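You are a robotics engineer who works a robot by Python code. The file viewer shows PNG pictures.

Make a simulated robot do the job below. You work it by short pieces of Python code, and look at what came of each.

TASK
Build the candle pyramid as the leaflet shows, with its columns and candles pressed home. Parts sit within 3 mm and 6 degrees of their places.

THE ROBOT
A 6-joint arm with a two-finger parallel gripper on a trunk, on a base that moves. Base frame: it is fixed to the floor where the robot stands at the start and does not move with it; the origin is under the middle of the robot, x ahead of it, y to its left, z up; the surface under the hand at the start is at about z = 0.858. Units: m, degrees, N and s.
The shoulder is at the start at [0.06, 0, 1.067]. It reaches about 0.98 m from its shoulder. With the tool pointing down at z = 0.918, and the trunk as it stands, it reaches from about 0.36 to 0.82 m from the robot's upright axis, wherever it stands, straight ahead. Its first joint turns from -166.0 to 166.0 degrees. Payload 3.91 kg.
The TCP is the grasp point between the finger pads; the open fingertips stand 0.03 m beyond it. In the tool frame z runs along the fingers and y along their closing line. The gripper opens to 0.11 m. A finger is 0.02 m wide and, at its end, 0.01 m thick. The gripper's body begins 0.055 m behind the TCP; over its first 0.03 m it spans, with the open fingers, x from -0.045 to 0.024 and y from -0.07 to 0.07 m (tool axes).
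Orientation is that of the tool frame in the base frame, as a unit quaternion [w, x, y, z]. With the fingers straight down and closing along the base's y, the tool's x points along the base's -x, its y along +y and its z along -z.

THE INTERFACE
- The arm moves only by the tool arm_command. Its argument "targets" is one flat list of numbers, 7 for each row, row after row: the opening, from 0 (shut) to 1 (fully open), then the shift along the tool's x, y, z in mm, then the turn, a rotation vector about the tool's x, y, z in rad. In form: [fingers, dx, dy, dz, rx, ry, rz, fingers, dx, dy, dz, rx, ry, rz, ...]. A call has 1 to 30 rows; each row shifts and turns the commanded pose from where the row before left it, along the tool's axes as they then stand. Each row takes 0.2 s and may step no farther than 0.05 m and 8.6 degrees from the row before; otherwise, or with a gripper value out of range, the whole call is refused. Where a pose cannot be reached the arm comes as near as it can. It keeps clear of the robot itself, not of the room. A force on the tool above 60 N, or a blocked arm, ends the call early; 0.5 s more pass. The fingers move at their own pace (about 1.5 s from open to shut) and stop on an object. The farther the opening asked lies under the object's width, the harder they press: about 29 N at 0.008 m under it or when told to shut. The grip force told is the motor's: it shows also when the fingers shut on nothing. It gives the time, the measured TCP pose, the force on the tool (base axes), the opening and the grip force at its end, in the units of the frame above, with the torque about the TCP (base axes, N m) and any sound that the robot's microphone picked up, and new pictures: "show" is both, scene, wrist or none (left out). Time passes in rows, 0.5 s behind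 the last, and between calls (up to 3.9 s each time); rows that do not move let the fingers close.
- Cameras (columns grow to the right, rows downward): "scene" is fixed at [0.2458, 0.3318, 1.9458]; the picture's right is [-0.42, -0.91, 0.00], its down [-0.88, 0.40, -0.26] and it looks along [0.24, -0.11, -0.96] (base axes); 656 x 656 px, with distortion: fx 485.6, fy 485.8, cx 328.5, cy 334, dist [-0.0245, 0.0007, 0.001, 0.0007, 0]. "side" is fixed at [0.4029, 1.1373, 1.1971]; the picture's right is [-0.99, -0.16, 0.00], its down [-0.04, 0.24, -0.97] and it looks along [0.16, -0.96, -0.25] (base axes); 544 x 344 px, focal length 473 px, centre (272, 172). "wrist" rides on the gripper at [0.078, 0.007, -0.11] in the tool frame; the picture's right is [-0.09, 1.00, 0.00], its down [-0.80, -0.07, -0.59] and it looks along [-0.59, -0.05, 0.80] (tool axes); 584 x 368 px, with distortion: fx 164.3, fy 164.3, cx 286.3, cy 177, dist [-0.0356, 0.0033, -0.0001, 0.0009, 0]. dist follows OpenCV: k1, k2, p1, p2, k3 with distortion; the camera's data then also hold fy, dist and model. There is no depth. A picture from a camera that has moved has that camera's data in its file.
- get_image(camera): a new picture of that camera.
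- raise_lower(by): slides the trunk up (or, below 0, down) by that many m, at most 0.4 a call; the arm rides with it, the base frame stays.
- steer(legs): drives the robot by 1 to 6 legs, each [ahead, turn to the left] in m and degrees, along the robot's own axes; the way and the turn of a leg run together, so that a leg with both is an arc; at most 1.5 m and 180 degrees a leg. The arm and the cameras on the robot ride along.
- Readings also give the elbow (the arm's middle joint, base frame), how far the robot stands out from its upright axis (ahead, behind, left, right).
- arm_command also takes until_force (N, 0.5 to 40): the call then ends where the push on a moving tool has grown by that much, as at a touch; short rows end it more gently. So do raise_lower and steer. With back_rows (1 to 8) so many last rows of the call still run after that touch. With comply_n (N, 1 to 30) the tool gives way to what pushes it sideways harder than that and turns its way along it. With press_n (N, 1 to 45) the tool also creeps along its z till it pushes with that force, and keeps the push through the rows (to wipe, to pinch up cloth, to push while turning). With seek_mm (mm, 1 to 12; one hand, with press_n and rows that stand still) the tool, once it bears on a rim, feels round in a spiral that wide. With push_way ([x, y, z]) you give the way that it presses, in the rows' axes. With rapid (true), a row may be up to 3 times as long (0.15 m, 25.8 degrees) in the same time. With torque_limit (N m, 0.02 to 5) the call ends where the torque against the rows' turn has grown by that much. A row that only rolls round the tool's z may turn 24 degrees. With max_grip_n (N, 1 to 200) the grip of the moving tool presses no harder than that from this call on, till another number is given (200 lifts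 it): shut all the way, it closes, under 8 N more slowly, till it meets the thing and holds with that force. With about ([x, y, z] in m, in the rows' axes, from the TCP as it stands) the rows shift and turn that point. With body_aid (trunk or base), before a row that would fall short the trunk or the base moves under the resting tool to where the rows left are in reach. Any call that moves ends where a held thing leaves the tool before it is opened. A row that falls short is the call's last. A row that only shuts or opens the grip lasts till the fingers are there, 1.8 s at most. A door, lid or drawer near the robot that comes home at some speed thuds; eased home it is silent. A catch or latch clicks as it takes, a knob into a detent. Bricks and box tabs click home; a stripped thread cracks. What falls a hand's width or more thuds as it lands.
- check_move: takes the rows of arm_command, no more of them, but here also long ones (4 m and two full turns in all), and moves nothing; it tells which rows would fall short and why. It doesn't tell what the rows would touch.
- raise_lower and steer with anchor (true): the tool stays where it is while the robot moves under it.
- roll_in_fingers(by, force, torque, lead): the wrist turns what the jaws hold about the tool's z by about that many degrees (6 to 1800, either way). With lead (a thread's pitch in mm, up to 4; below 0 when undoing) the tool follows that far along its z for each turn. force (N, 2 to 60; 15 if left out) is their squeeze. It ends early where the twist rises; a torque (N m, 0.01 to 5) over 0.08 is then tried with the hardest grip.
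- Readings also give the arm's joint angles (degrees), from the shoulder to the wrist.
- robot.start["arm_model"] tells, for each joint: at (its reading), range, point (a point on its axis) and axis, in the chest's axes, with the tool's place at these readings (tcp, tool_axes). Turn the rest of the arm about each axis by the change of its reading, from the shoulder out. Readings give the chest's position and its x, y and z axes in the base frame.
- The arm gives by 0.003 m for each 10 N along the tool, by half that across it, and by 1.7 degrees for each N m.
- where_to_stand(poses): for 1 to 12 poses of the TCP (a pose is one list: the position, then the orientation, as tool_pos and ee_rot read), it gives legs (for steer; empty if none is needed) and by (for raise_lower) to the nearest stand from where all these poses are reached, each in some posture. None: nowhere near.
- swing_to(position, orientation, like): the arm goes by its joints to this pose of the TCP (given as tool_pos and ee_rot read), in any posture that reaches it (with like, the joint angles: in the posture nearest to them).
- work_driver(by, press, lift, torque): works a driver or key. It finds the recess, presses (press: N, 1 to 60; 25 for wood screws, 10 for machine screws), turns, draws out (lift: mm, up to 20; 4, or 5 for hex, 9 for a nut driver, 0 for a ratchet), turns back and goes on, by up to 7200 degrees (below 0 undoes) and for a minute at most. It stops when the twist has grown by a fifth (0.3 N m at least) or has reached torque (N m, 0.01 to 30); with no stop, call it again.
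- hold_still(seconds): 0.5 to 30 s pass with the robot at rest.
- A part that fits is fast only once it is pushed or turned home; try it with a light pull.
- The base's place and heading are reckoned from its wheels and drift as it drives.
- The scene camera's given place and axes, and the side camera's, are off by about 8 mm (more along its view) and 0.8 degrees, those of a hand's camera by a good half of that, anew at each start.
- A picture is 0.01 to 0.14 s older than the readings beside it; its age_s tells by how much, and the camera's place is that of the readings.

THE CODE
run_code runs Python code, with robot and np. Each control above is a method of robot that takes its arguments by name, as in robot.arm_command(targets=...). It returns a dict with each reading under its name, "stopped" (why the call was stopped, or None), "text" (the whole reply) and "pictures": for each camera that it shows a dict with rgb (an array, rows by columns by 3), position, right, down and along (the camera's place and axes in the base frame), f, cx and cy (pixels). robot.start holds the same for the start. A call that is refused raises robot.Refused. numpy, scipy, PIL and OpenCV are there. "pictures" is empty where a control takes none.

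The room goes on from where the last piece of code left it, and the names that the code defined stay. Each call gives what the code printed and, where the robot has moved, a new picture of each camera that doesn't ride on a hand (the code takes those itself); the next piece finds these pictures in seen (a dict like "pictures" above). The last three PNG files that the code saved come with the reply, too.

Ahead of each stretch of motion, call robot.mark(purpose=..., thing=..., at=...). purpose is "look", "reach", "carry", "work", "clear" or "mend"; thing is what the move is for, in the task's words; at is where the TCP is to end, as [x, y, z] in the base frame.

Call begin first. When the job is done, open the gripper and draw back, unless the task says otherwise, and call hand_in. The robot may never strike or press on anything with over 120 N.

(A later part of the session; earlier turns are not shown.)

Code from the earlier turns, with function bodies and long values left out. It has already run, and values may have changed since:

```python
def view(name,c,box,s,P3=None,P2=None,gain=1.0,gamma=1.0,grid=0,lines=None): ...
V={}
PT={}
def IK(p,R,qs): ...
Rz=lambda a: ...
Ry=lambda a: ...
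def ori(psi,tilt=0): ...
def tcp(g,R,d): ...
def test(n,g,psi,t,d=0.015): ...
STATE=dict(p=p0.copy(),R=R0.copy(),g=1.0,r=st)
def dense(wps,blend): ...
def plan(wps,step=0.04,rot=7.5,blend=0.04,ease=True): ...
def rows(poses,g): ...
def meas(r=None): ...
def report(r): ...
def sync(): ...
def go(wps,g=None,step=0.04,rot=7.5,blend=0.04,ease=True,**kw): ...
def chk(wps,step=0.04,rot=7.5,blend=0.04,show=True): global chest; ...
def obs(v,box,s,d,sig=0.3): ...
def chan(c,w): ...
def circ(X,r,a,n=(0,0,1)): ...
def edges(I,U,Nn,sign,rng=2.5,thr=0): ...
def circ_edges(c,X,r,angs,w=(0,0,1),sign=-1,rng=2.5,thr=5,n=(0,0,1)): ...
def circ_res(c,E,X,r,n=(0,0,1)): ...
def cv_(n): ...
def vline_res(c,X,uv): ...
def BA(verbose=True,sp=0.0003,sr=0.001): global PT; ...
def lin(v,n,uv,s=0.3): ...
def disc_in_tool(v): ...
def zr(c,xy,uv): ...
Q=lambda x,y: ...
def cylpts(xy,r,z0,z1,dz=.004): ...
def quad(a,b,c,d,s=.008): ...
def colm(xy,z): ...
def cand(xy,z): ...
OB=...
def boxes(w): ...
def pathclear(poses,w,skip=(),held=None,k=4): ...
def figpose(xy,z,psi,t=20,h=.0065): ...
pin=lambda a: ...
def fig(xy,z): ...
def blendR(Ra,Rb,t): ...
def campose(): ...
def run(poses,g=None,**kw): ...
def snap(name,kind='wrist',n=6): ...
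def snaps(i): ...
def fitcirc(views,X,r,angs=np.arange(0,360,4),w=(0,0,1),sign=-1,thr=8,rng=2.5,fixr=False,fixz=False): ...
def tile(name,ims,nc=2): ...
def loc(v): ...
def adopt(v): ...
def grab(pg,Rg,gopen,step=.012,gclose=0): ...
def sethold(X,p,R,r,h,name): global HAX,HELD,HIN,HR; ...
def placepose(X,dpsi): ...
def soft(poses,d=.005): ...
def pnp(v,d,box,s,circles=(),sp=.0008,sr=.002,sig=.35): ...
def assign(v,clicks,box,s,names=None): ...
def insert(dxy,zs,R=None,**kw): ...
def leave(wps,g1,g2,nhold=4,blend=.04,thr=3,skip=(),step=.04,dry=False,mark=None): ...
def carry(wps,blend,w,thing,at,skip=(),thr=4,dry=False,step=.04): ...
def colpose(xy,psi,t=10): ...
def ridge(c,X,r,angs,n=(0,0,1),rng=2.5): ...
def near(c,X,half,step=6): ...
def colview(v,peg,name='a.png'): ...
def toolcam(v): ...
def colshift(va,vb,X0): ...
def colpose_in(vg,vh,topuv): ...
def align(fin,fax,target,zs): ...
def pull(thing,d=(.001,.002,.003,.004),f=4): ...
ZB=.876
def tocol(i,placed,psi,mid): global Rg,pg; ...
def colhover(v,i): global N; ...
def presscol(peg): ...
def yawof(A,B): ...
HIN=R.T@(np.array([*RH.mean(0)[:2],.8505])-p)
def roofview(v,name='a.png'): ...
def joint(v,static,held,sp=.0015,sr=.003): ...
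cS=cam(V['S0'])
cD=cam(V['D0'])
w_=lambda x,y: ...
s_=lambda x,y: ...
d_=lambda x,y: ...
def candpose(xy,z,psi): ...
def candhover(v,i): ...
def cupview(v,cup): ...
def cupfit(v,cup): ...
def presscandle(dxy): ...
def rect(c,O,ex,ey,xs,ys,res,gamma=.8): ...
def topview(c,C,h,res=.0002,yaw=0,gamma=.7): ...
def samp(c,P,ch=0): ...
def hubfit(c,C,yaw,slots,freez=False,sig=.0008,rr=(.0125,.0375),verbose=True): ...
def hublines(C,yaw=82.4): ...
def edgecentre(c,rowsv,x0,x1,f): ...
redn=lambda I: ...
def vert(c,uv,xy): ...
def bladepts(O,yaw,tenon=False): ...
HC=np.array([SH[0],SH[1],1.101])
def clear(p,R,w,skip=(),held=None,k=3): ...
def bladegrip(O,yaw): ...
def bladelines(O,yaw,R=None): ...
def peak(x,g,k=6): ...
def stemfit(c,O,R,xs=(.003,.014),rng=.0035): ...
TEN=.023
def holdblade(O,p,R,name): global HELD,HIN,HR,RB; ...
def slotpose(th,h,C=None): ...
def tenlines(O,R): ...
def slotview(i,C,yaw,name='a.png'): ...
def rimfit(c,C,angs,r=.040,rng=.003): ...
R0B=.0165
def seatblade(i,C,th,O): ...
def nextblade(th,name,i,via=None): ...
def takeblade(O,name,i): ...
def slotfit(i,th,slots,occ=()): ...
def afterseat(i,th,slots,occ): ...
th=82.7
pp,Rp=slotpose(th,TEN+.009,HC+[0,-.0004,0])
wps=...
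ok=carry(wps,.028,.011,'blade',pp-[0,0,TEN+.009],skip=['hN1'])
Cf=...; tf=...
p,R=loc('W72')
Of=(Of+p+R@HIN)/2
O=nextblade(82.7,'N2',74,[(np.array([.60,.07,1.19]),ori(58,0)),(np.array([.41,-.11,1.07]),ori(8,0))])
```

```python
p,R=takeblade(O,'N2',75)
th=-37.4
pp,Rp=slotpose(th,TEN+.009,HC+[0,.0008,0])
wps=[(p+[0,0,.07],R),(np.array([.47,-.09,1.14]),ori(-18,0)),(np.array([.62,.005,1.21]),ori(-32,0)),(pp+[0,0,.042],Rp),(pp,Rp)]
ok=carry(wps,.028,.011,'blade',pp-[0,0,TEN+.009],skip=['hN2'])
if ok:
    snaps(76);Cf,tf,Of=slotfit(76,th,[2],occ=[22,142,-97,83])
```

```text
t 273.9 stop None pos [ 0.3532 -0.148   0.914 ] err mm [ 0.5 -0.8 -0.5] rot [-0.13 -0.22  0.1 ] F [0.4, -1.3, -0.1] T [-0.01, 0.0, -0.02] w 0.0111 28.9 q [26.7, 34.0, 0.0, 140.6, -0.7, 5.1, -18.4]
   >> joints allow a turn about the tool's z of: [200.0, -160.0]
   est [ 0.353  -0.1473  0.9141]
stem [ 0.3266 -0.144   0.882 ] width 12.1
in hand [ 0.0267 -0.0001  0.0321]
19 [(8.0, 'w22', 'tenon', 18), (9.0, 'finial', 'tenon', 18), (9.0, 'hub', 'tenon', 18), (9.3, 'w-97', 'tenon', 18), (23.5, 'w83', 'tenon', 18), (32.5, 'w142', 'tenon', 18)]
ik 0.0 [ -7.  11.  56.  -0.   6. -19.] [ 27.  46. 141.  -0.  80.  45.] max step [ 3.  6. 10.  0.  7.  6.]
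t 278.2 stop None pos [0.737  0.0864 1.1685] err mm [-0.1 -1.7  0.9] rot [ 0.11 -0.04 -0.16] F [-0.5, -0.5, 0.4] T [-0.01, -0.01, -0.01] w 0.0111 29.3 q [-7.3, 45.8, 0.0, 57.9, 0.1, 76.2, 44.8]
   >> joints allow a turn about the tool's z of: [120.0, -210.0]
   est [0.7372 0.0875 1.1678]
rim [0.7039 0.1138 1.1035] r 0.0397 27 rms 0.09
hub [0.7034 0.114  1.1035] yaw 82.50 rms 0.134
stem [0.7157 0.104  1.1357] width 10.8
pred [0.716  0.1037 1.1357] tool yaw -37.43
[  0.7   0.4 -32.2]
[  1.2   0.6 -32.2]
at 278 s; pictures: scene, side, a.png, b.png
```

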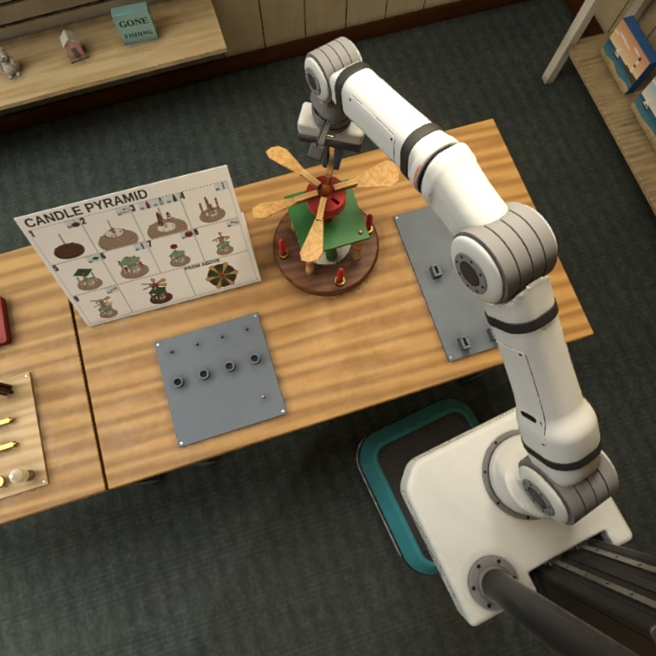

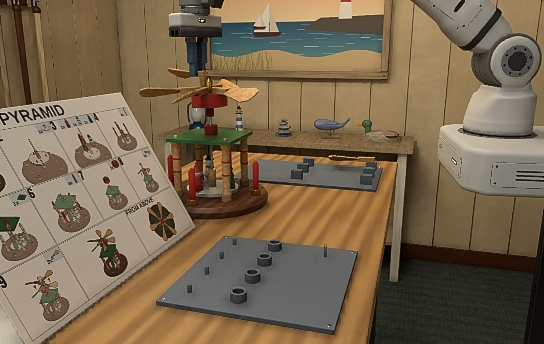

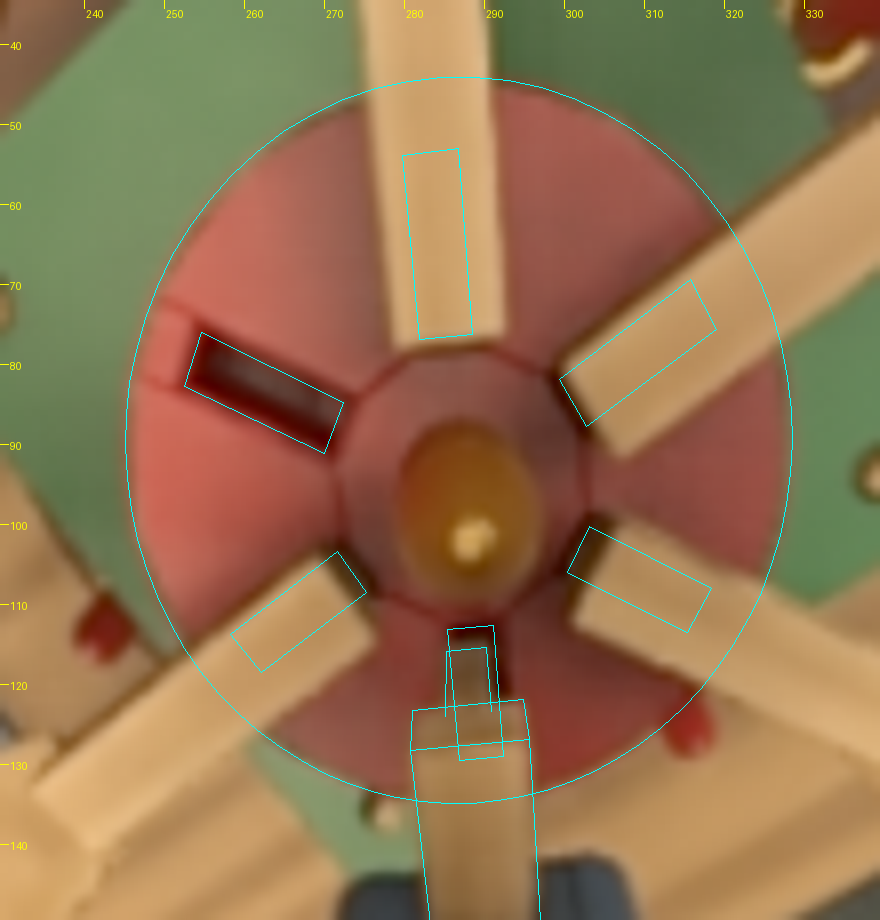

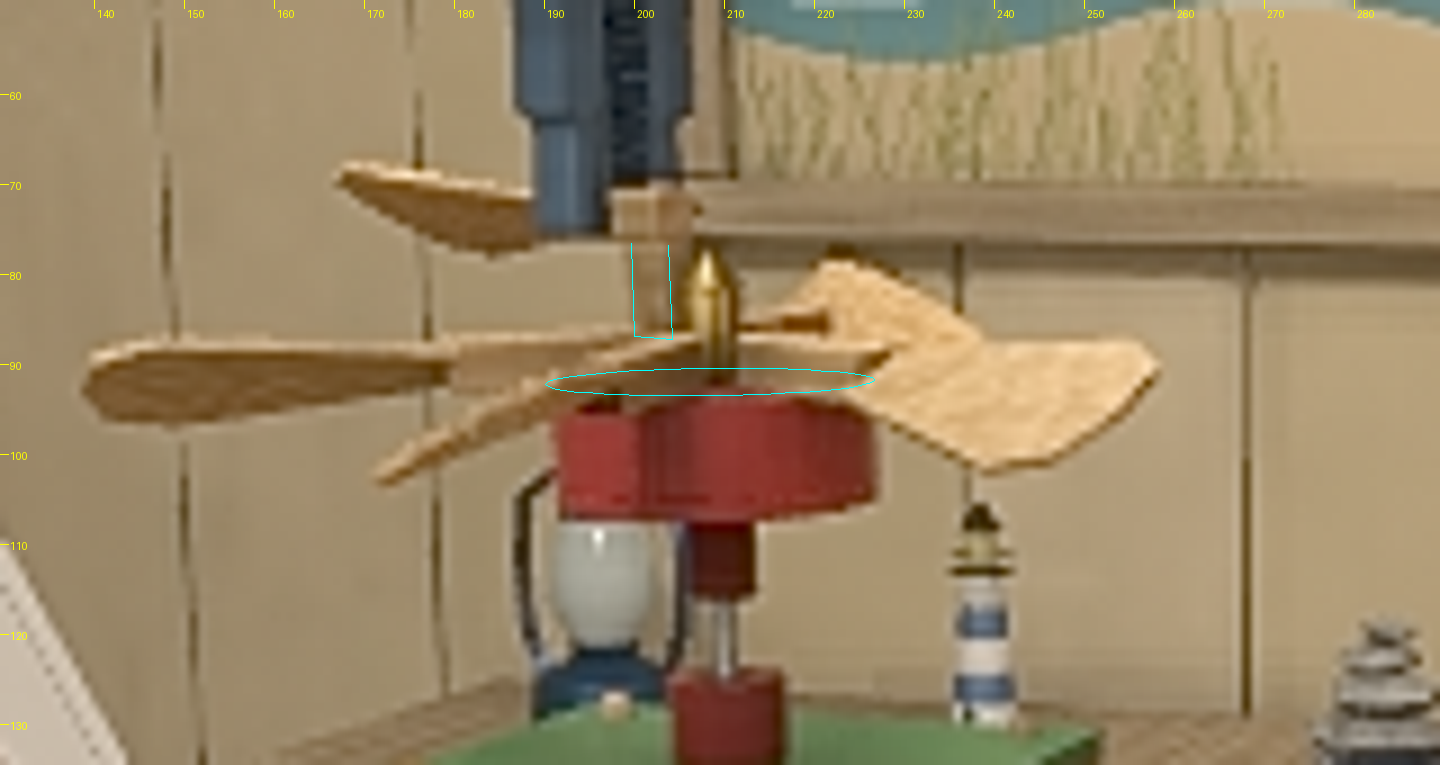

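```python
p,R=loc('W76');Of=(Of+p+R@HIN)/2
r=seatblade(76,Cf,tf,Of)
t5=afterseat(77,tf,[2],[22,142,-97,83])
```

```text
shift [  0.9  -0.  -32.2]
t 281.0 stop stopped in row 11: the force on the tool changed by as much as was asked; the commanded pose now lies on the row's line, as far along as the tool got pos [0.7383 0.0863 1.134 ] err mm [ 0.2 -1.2  4.4] rot [-0.04 -0.36 -0.13] F [0.5, -0.4, 0.8] T [0.0, -0.05, -0.05] w 0.0111 29.1 q [-7.3, 47.1, 0.0, 60.7, -0.1, 71.9, 44.8]
   >> joints allow a turn about the tool's z of: [120.0, -210.0] | stopped in row 11: the force on the tool changed by as much as was asked; the commanded pose now lies on the row's line, as far along as the tool got
   est [0.7391 0.0866 1.1345]
   went down 33.3 mm, xy [ 2.  -0.9]
stem bottom over hub face -1.1 mm
rim [0.7046 0.1131 1.1035] r 0.0395 28 rms 0.11
hub [0.7044 0.1133 1.1035] yaw 82.52 rms 0.135
stem [0.7182 0.1026 1.1023] width 11.8
rest offset [-0.6  0.1  1.2]
at 281 s; pictures: scene, side, a.png
```

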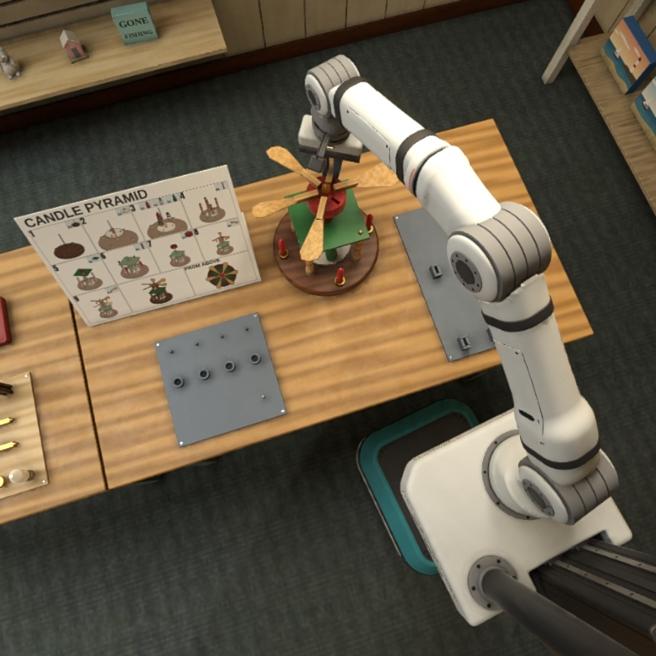

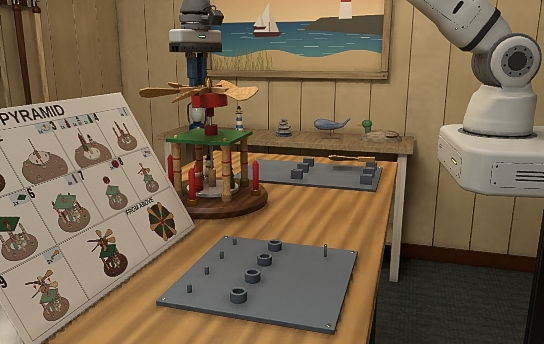

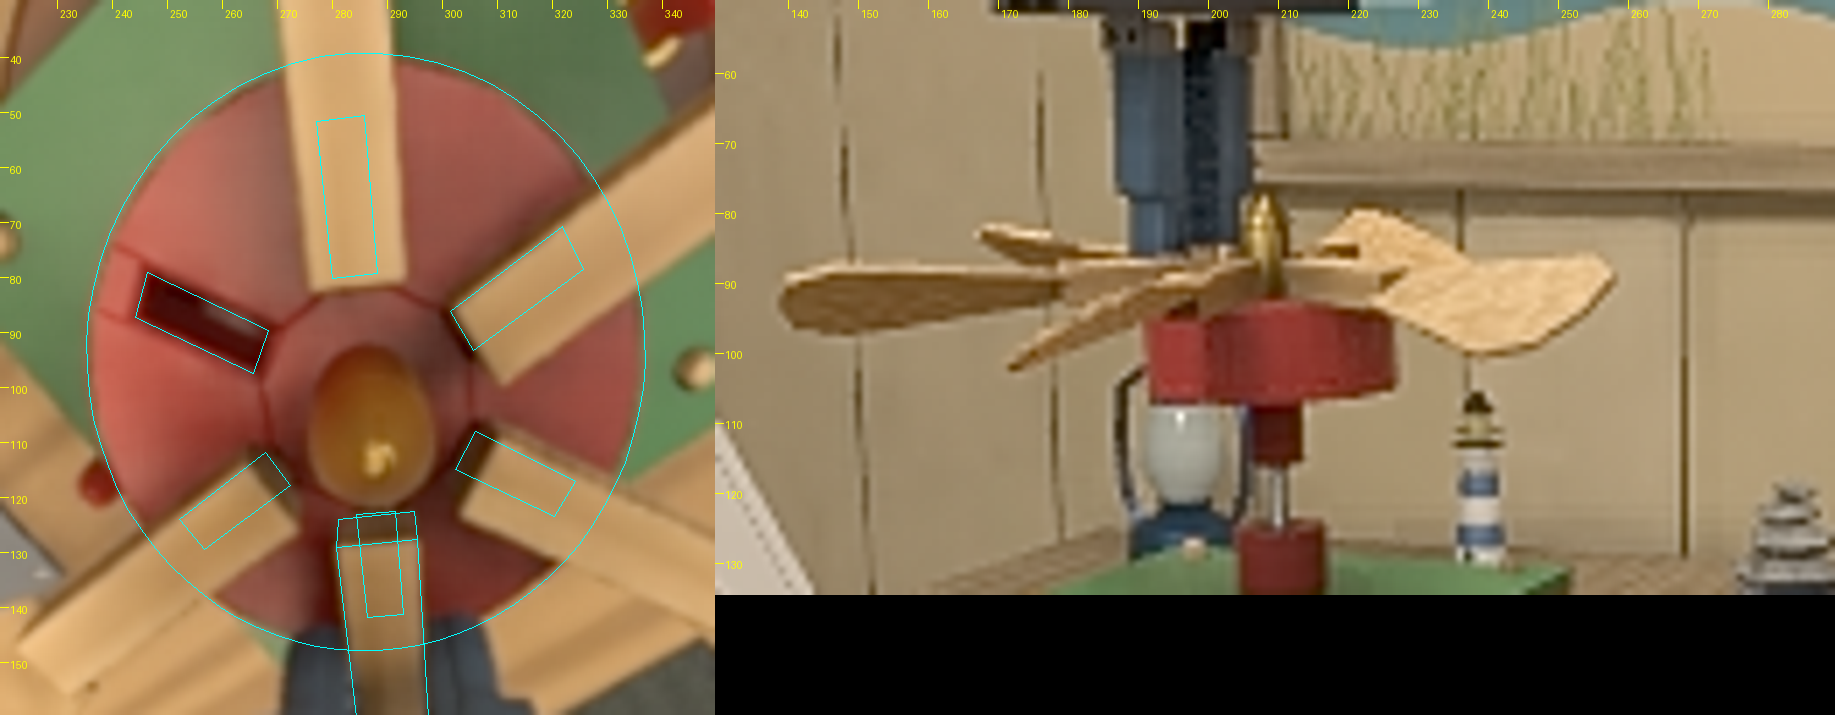

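```python
O=nextblade(-37.4,'N3',78,[(np.array([.60,-.02,1.19]),ori(-28,0)),(np.array([.40,-.18,1.07]),ori(-12,0))])
hubfit(dict(cS,rgb=V['S78']['rgb']),HC,82.4,[2],sig=.0011)
```

```text
20 [(6.0, 'w-37', 'tip-', 0), (11.6, 'bN3', 'tip+', 19), (12.3, 'w22', 'tip+', 0), (13.1, 'w-97', 'tip-', 0), (22.0, 'hN3', 'tip+', 19)]
ik 0.0 [ -7.  14.  57.  -0.  12. -31.] [ 38.  47. 136.  -0.  78.  45.] max step [ 4.  6. 10.  0.  6.  7.]
t 285.8 stop None pos [ 0.3414 -0.2236  0.9317] err mm [-2.3 -1.2 -0.8] rot [ 0.    0.   -0.02] F [-0.7, 0.1, 0.2] T [-0.02, 0.02, 0.0] w 0.0289 0.1 q [38.4, 32.2, 0.0, 135.8, 0.1, 12.1, -31.0]
   >> joints allow a turn about the tool's z of: [200.0, -140.0]
   est [ 0.343  -0.2226  0.9323]
stem [ 0.3183 -0.2189  0.882 ] width 11.5
off [ 0.0004 -0.0003  0.    ]
hub [0.7035 0.1153 1.1035] yaw 84.86 rms 0.061
at 286 s; pictures: scene, side, a.png, b.png
```

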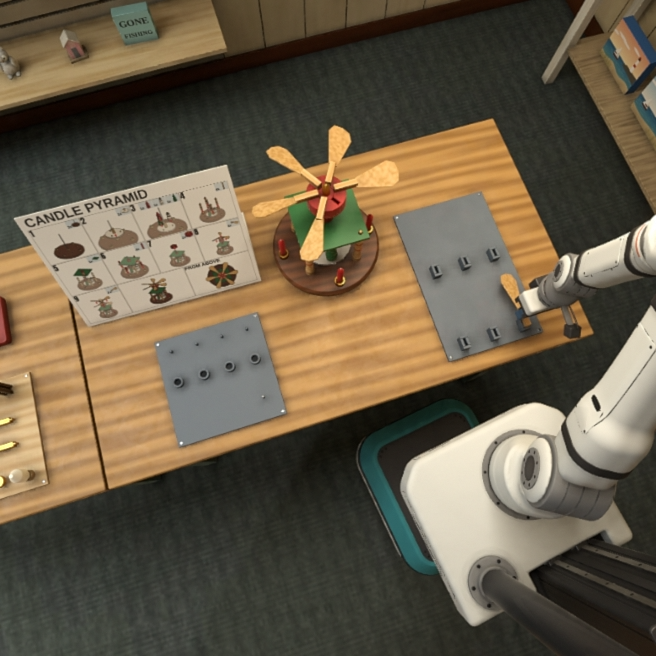

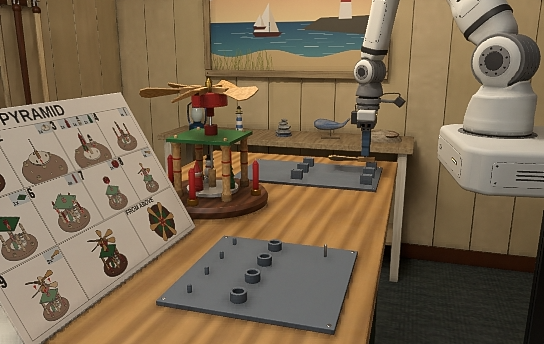

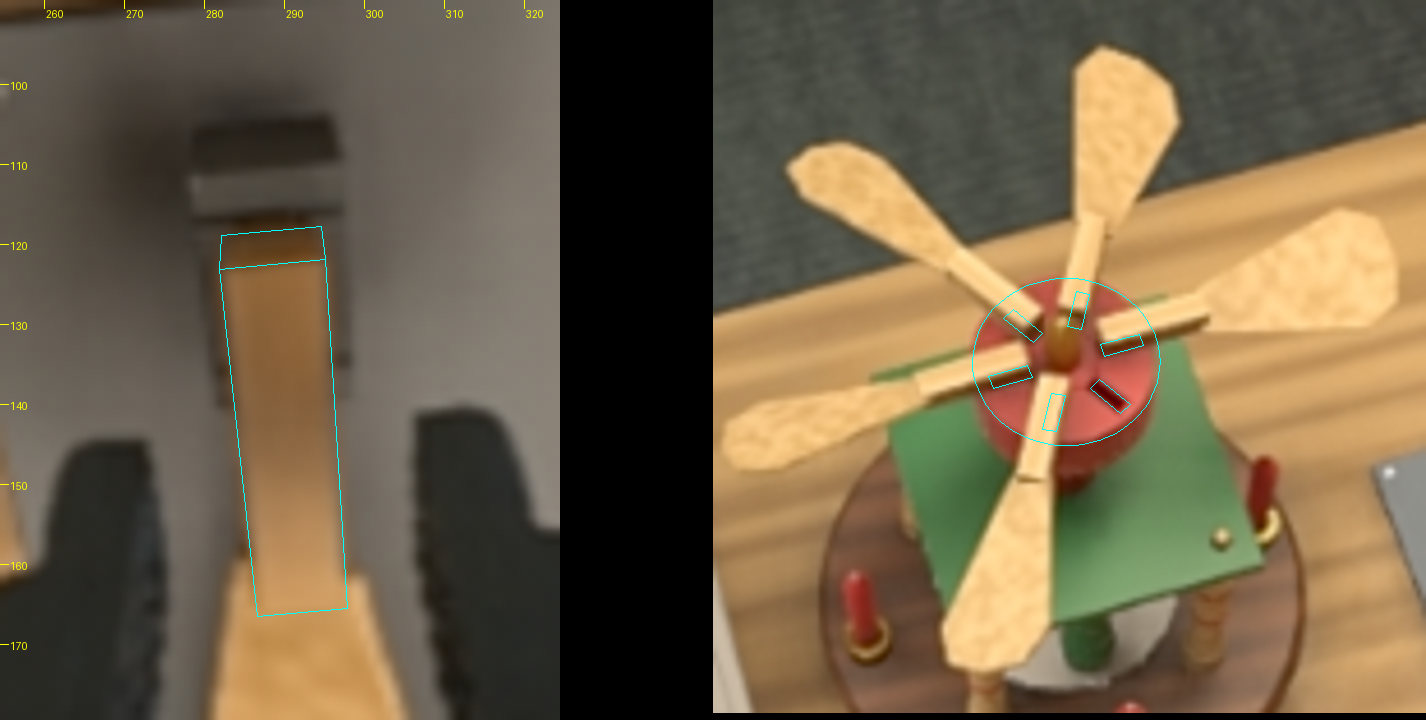

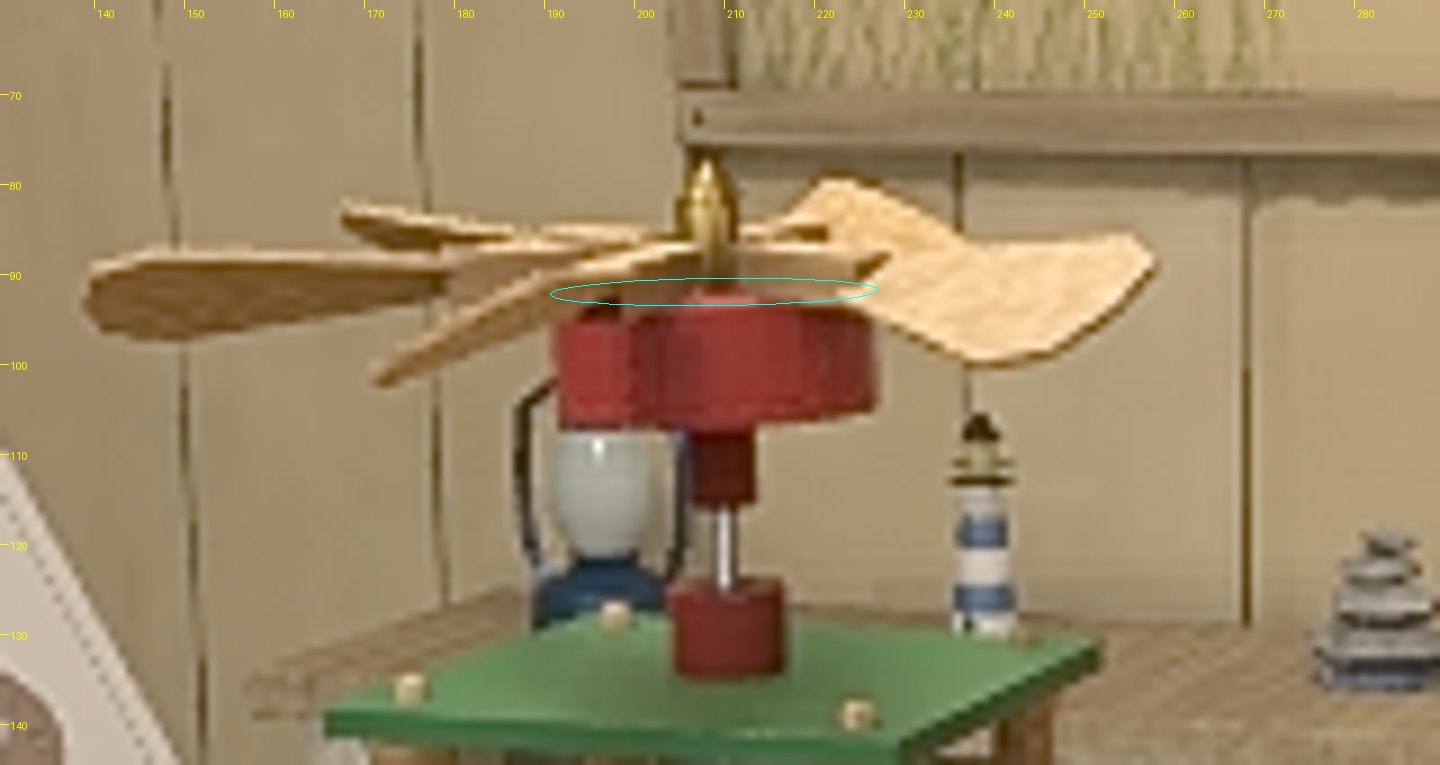

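```python
p,R=takeblade(O,'N3',79)
th=-157.4
pp,Rp=slotpose(th,TEN+.009,HC+[.0006,.0005,0])
wps=[(p+[0,0,.06],R),(np.array([.43,-.16,1.07]),ori(-50,0)),(np.array([.56,-.01,1.19]),ori(-115,0)),(pp+[0,0,.04],Rp),(pp,Rp)]
ps=soft(plan(wps,blend=.028));txt=robot.check_move(targets=rows(ps,0))['text'];print(len(ps),txt)
ok=False
if 'every row' in txt: ok=carry(wps,.028,.011,'blade',pp-[0,0,TEN+.009],skip=['hN3'])
if ok:
    snaps(80);c=cv_('W80');occ=[22,142,-97,83,-37]
    Cr,_=rimfit(c,HC,[a for a in th+np.arange(20,341,2) if all(abs((a-o+180)%360-180)>18 for o in occ)])
    p,R=loc('W80');O=stemfit(c,p+R@HIN,R@RB);print('pred',p+R@HIN)
    print(np.round(Rz(-th)@(Cr+Rz(th)@[R0B,0,0]-O)*1e3,1))
    L=hublines(Cr,82.6)+bladelines(O,0,R@RB)+tenlines(O,R@RB)[:1]
    for o in (22.6,142.6,-97.4,82.6,-37.4): L+=bladelines(Cr+Rz(o)@[R0B,0,0],o)[:1]
    tile('a.png',[view(None,c,(230,35,340,150),8,grid=10,gamma=.7,lines=L),view(None,c,(230,35,340,150),8,grid=10,gamma=.6)],2)
    view('b.png',dict(cD,rgb=V['D80']['rgb']),(130,50,290,135),9,gamma=.7,grid=10,lines=[circ(Cr,.04,np.arange(0,361,5))]+tenlines(O,R@RB)[1:])
```

```text
t 287.3 stop None pos [ 0.3447 -0.2206  0.9146] err mm [-0.3  1.9  0.1] rot [ 0.01  0.11 -0.02] F [0.0, -1.2, 0.4] T [-0.01, -0.03, 0.0] w 0.011 29.2 q [37.9, 35.0, 0.0, 135.0, -0.1, 10.0, -30.3]
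   >> joints allow a turn about the tool's z of: [200.0, -140.0]
   est [ 0.3451 -0.2218  0.9148]
stem [ 0.3163 -0.2181  0.882 ] width 12.0
in hand [ 0.029  -0.0002  0.0328]
25 every row is in reach
25 [(8.4, 'w142', 'tenon', 24), (8.8, 'finial', 'tenon', 24), (8.9, 'w-97', 'tenon', 24), (9.0, 'hub', 'tenon', 24), (23.5, 'w83', 'tenon', 24), (23.8, 'w-37', 'tenon', 24)]
ik 0.0 [ -9.  15.  78.  -0.  11. -30.] [ 38.  34. 136.   0.  71. 166.] max step [ 3.  6.  5.  0.  5. 10.]
t 292.8 stop None pos [0.6597 0.0963 1.1682] err mm [-1.7 -0.3 -0.1] rot [-0.07 -0.25 -0.  ] F [0.0, -0.1, 0.4] T [-0.01, -0.01, 0.02] w 0.011 29.2 q [-9.1, 33.5, 0.0, 79.7, 0.0, 66.6, 166.5]
   >> joints allow a turn about the tool's z of: [0.0, -330.0]
   est [0.661  0.0964 1.1683]
rim [0.7032 0.1134 1.1035] r 0.0396 59 rms 0.06
stem [0.6885 0.1082 1.1355] width 11.7
pred [0.6878 0.1076 1.1355]
[  0.9   0.8 -32. ]
at 293 s; pictures: scene, side, a.png, b.png
```

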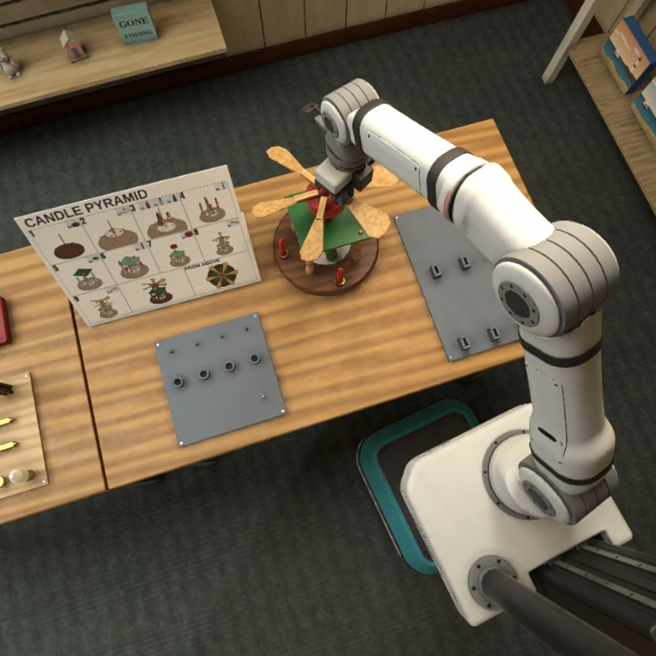

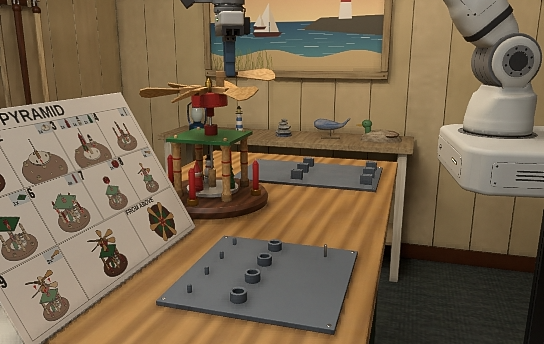

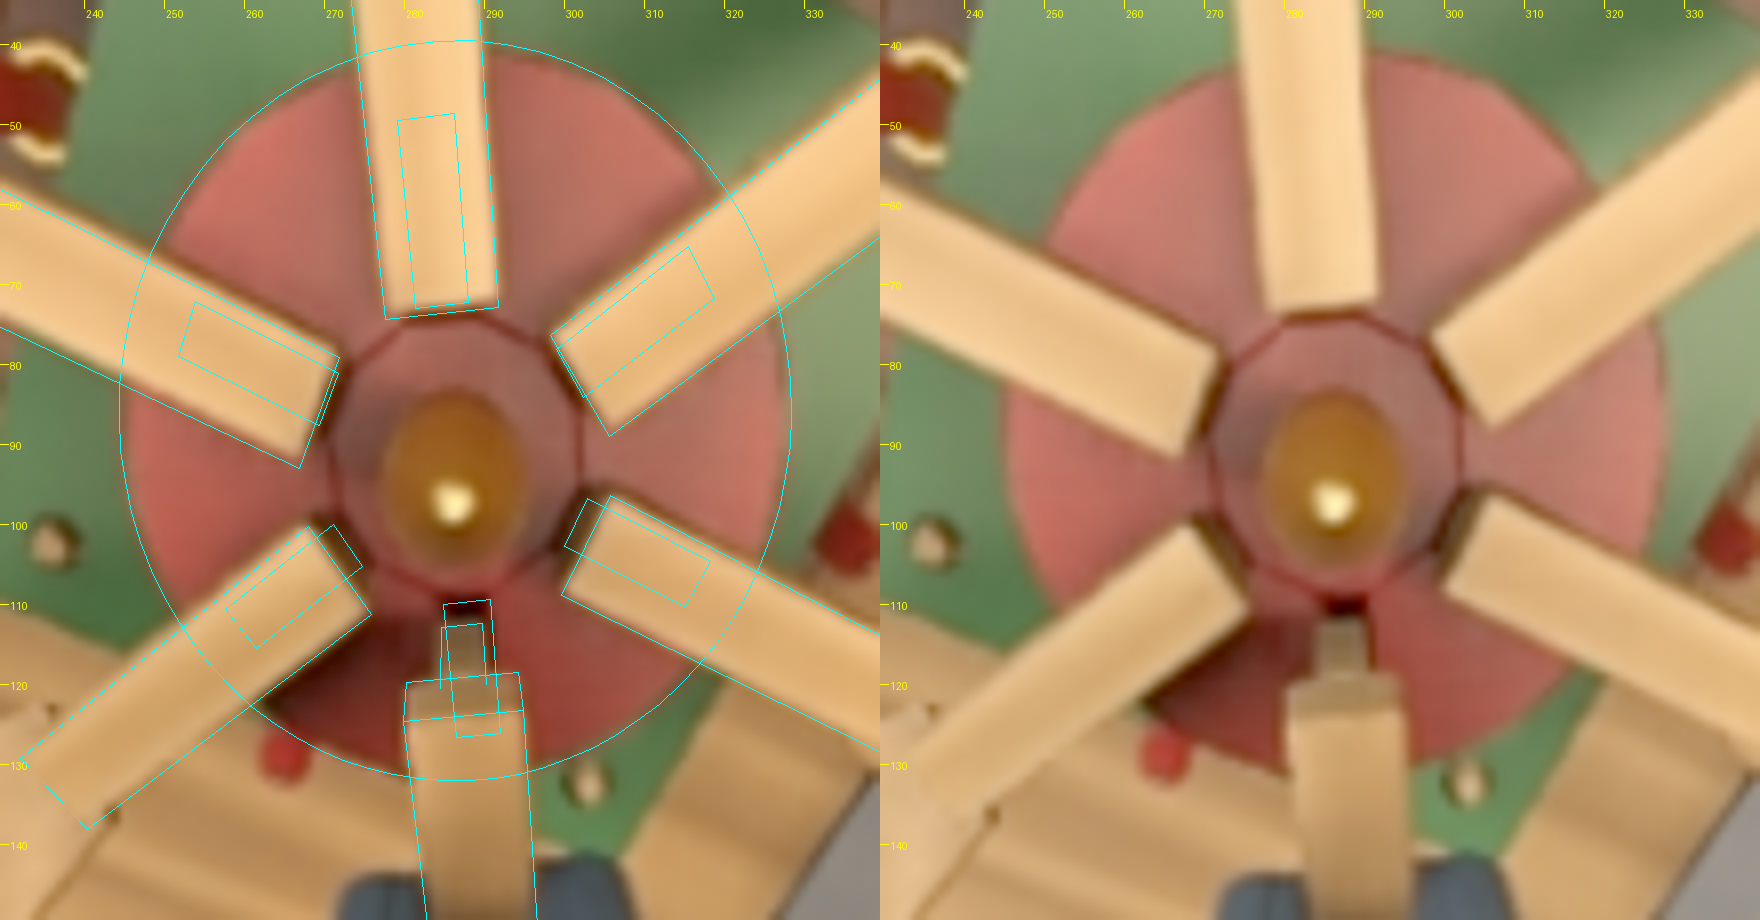

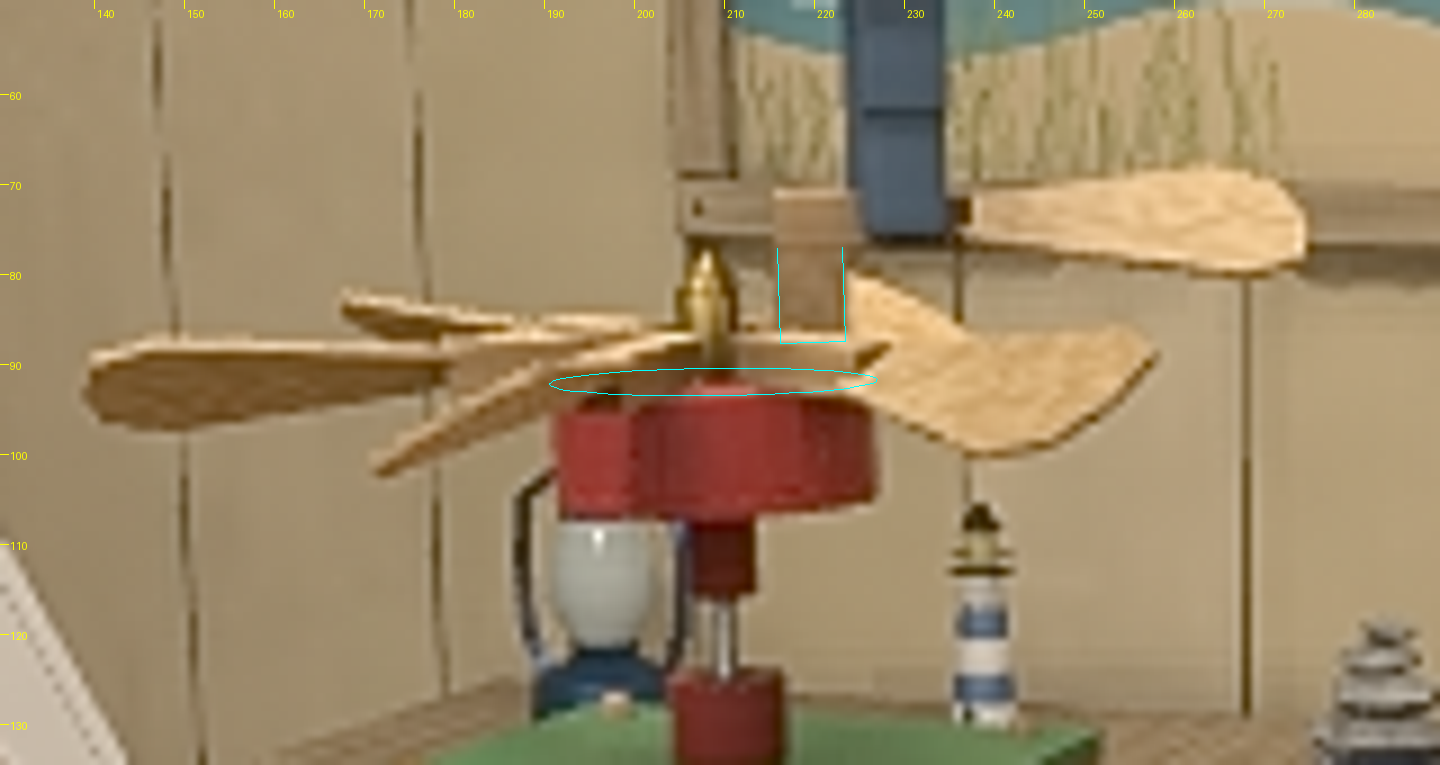

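```python
p,R=loc('W80');Of=.7*O+.3*(p+R@HIN)
r=seatblade(80,Cr,th,Of)
t6=afterseat(81,th,[],occ)
```

```text
shift [ -0.3  -0.9 -32. ]
t 295.6 stop stopped in row 11: the force on the tool changed by as much as was asked; the commanded pose now lies on the row's line, as far along as the tool got pos [0.6597 0.0947 1.1353] err mm [-1.  -0.8  5. ] rot [-0.05 -0.19  0.1 ] F [0.5, -0.1, 1.1] T [0.05, -0.04, 0.04] w 0.011 28.7 q [-9.0, 35.0, 0.0, 82.3, -0.1, 62.4, 166.4]
   >> joints allow a turn about the tool's z of: [0.0, -330.0] | stopped in row 11: the force on the tool changed by as much as was asked; the commanded pose now lies on the row's line, as far along as the tool got
   est [0.6597 0.0954 1.1365]
   went down 31.8 mm, xy [-1.3 -1. ]
stem bottom over hub face 0.2 mm
rim [0.7018 0.1128 1.1035] r 0.0397 15 rms 0.06
stem [0.687  0.1071 1.1039] width 11.5
rest offset [ 0.6  0.4 -0.4]
at 296 s; pictures: scene, side, a.png
```

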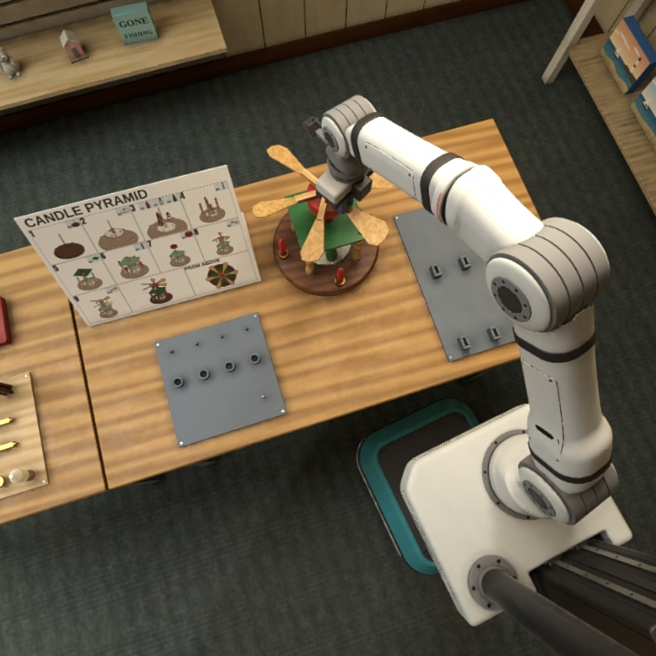

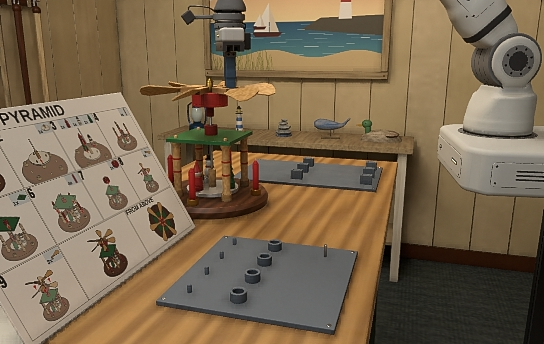

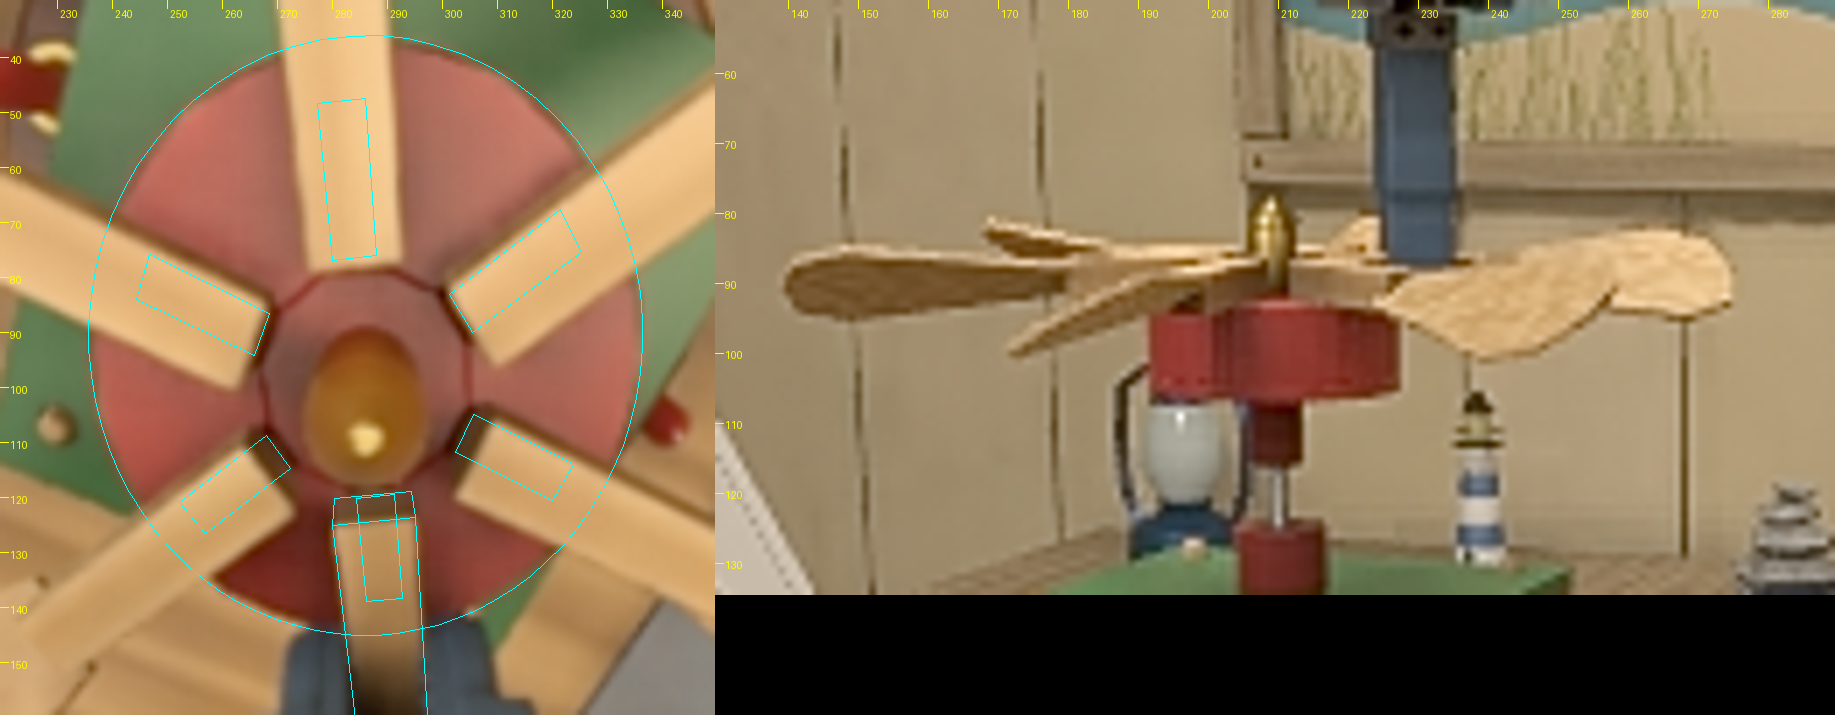

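```python
OB['w-157']=bladepts(HC+Rz(th)@[R0B,0,0],th)
p0,R0=STATE['p'].copy(),STATE['R'].copy()
pe=np.array([.47,-.12,1.20])
poses=[(p0,R0)]+plan([(p0+[0,0,.075],R0),(pe,ori(-140,0))],blend=.025)
G=np.array([.23]*5+[1.0]*(len(poses)-5));print(len(poses),[np.round(p_[2],3) for p_,_ in poses[:7]],pathclear(poses,G*.11,['hub','shaft'],k=5))
pc=pathclear(poses,G*.11,['hub','shaft'],k=1)
if pc[0][0]>4:
    robot.mark(purpose='clear',thing='blade',at=[float(x) for x in pe])
    r=run(poses,G);print(r['text'])
    snaps(82)
    Dm=np.mean([np.asarray(robot.get_image(camera='side')['pictures']['side']['rgb'],float) for _ in range(4)]+[V['D82']['rgb']],0)
    Sm=np.mean([np.asarray(robot.get_image(camera='scene')['pictures']['scene']['rgb'],float) for _ in range(4)]+[V['S82']['rgb']],0)
    L=[]
    for o in 22.45+60*np.arange(6): L+=bladelines(HC+Rz(o)@[R0B,0,0],o)[:1]
    tips=[np.r_[PT[n][:2],ZB+.08] for n in ('cupfront','cupback','cupleft','cupright')]
    view('a.png',dict(cS,rgb=Sm),(245,115,410,305),6,tips,gamma=.8,lines=L)
    view('b.png',dict(cD,rgb=Dm),(130,65,285,225),7,tips,gamma=.7)
```

```text
12 [np.float64(1.137), np.float64(1.153), np.float64(1.187), np.float64(1.211), np.float64(1.209), np.float64(1.208), np.float64(1.206)] [(6.4, 'w-157', 'tip-', 0), (14.0, 'w-97', 'tip+', 0), (14.3, 'w142', 'tip-', 0), (31.3, 'finial', 'tip-', 0), (39.2, 'w-37', 'tip+', 0)]
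t 298.9 stop None pos [ 0.4697 -0.1196  1.2016] err mm [-0.3  0.4  1.6] rot [-0.22 -0.08 -0.12] F [0.2, 0.3, 0.8] T [0.03, 0.0, -0.02] w 0.11 0.1 q [16.3, 7.6, 0.0, 113.4, -0.1, 58.9, 123.8]
   >> joints allow a turn about the tool's z of: [40.0, -290.0]
   est [ 0.47   -0.12    1.2004]
time_s: 298.9
tool_pos: [0.4697, -0.1196, 1.2016]
ee_rot: [0.002, 0.94, 0.341, 0.0]
wrist_force: [0.2, 0.3, 0.8]
ft_torque: [0.03, 0.0, -0.02]
grip_width: 0.11
gripper_force: 0.1
joint angles: [16.3, 7.6, 0.0, 113.4, -0.1, 58.9, 123.8]
elbow: [0.1486, -0.0245, 1.5635]
joints allow a turn about the tool's z of: [40.0, -290.0]
trunk travel left (down, up): [-0.598, 0.012]
robot x, y, heading: [0.0025, 0.0007, -0.2]
stands out: [0.56, 0.26, 0.263, 0.263]
chest position: [-0.0001, 0.0001, 1.1724]
chest axes: [[1.0, 0.0, -0.0002], [0.0, 1.0, 0.0], [0.0002, 0.0, 1.0]]
at 299 s; pictures: scene, side, a.png, b.png
```

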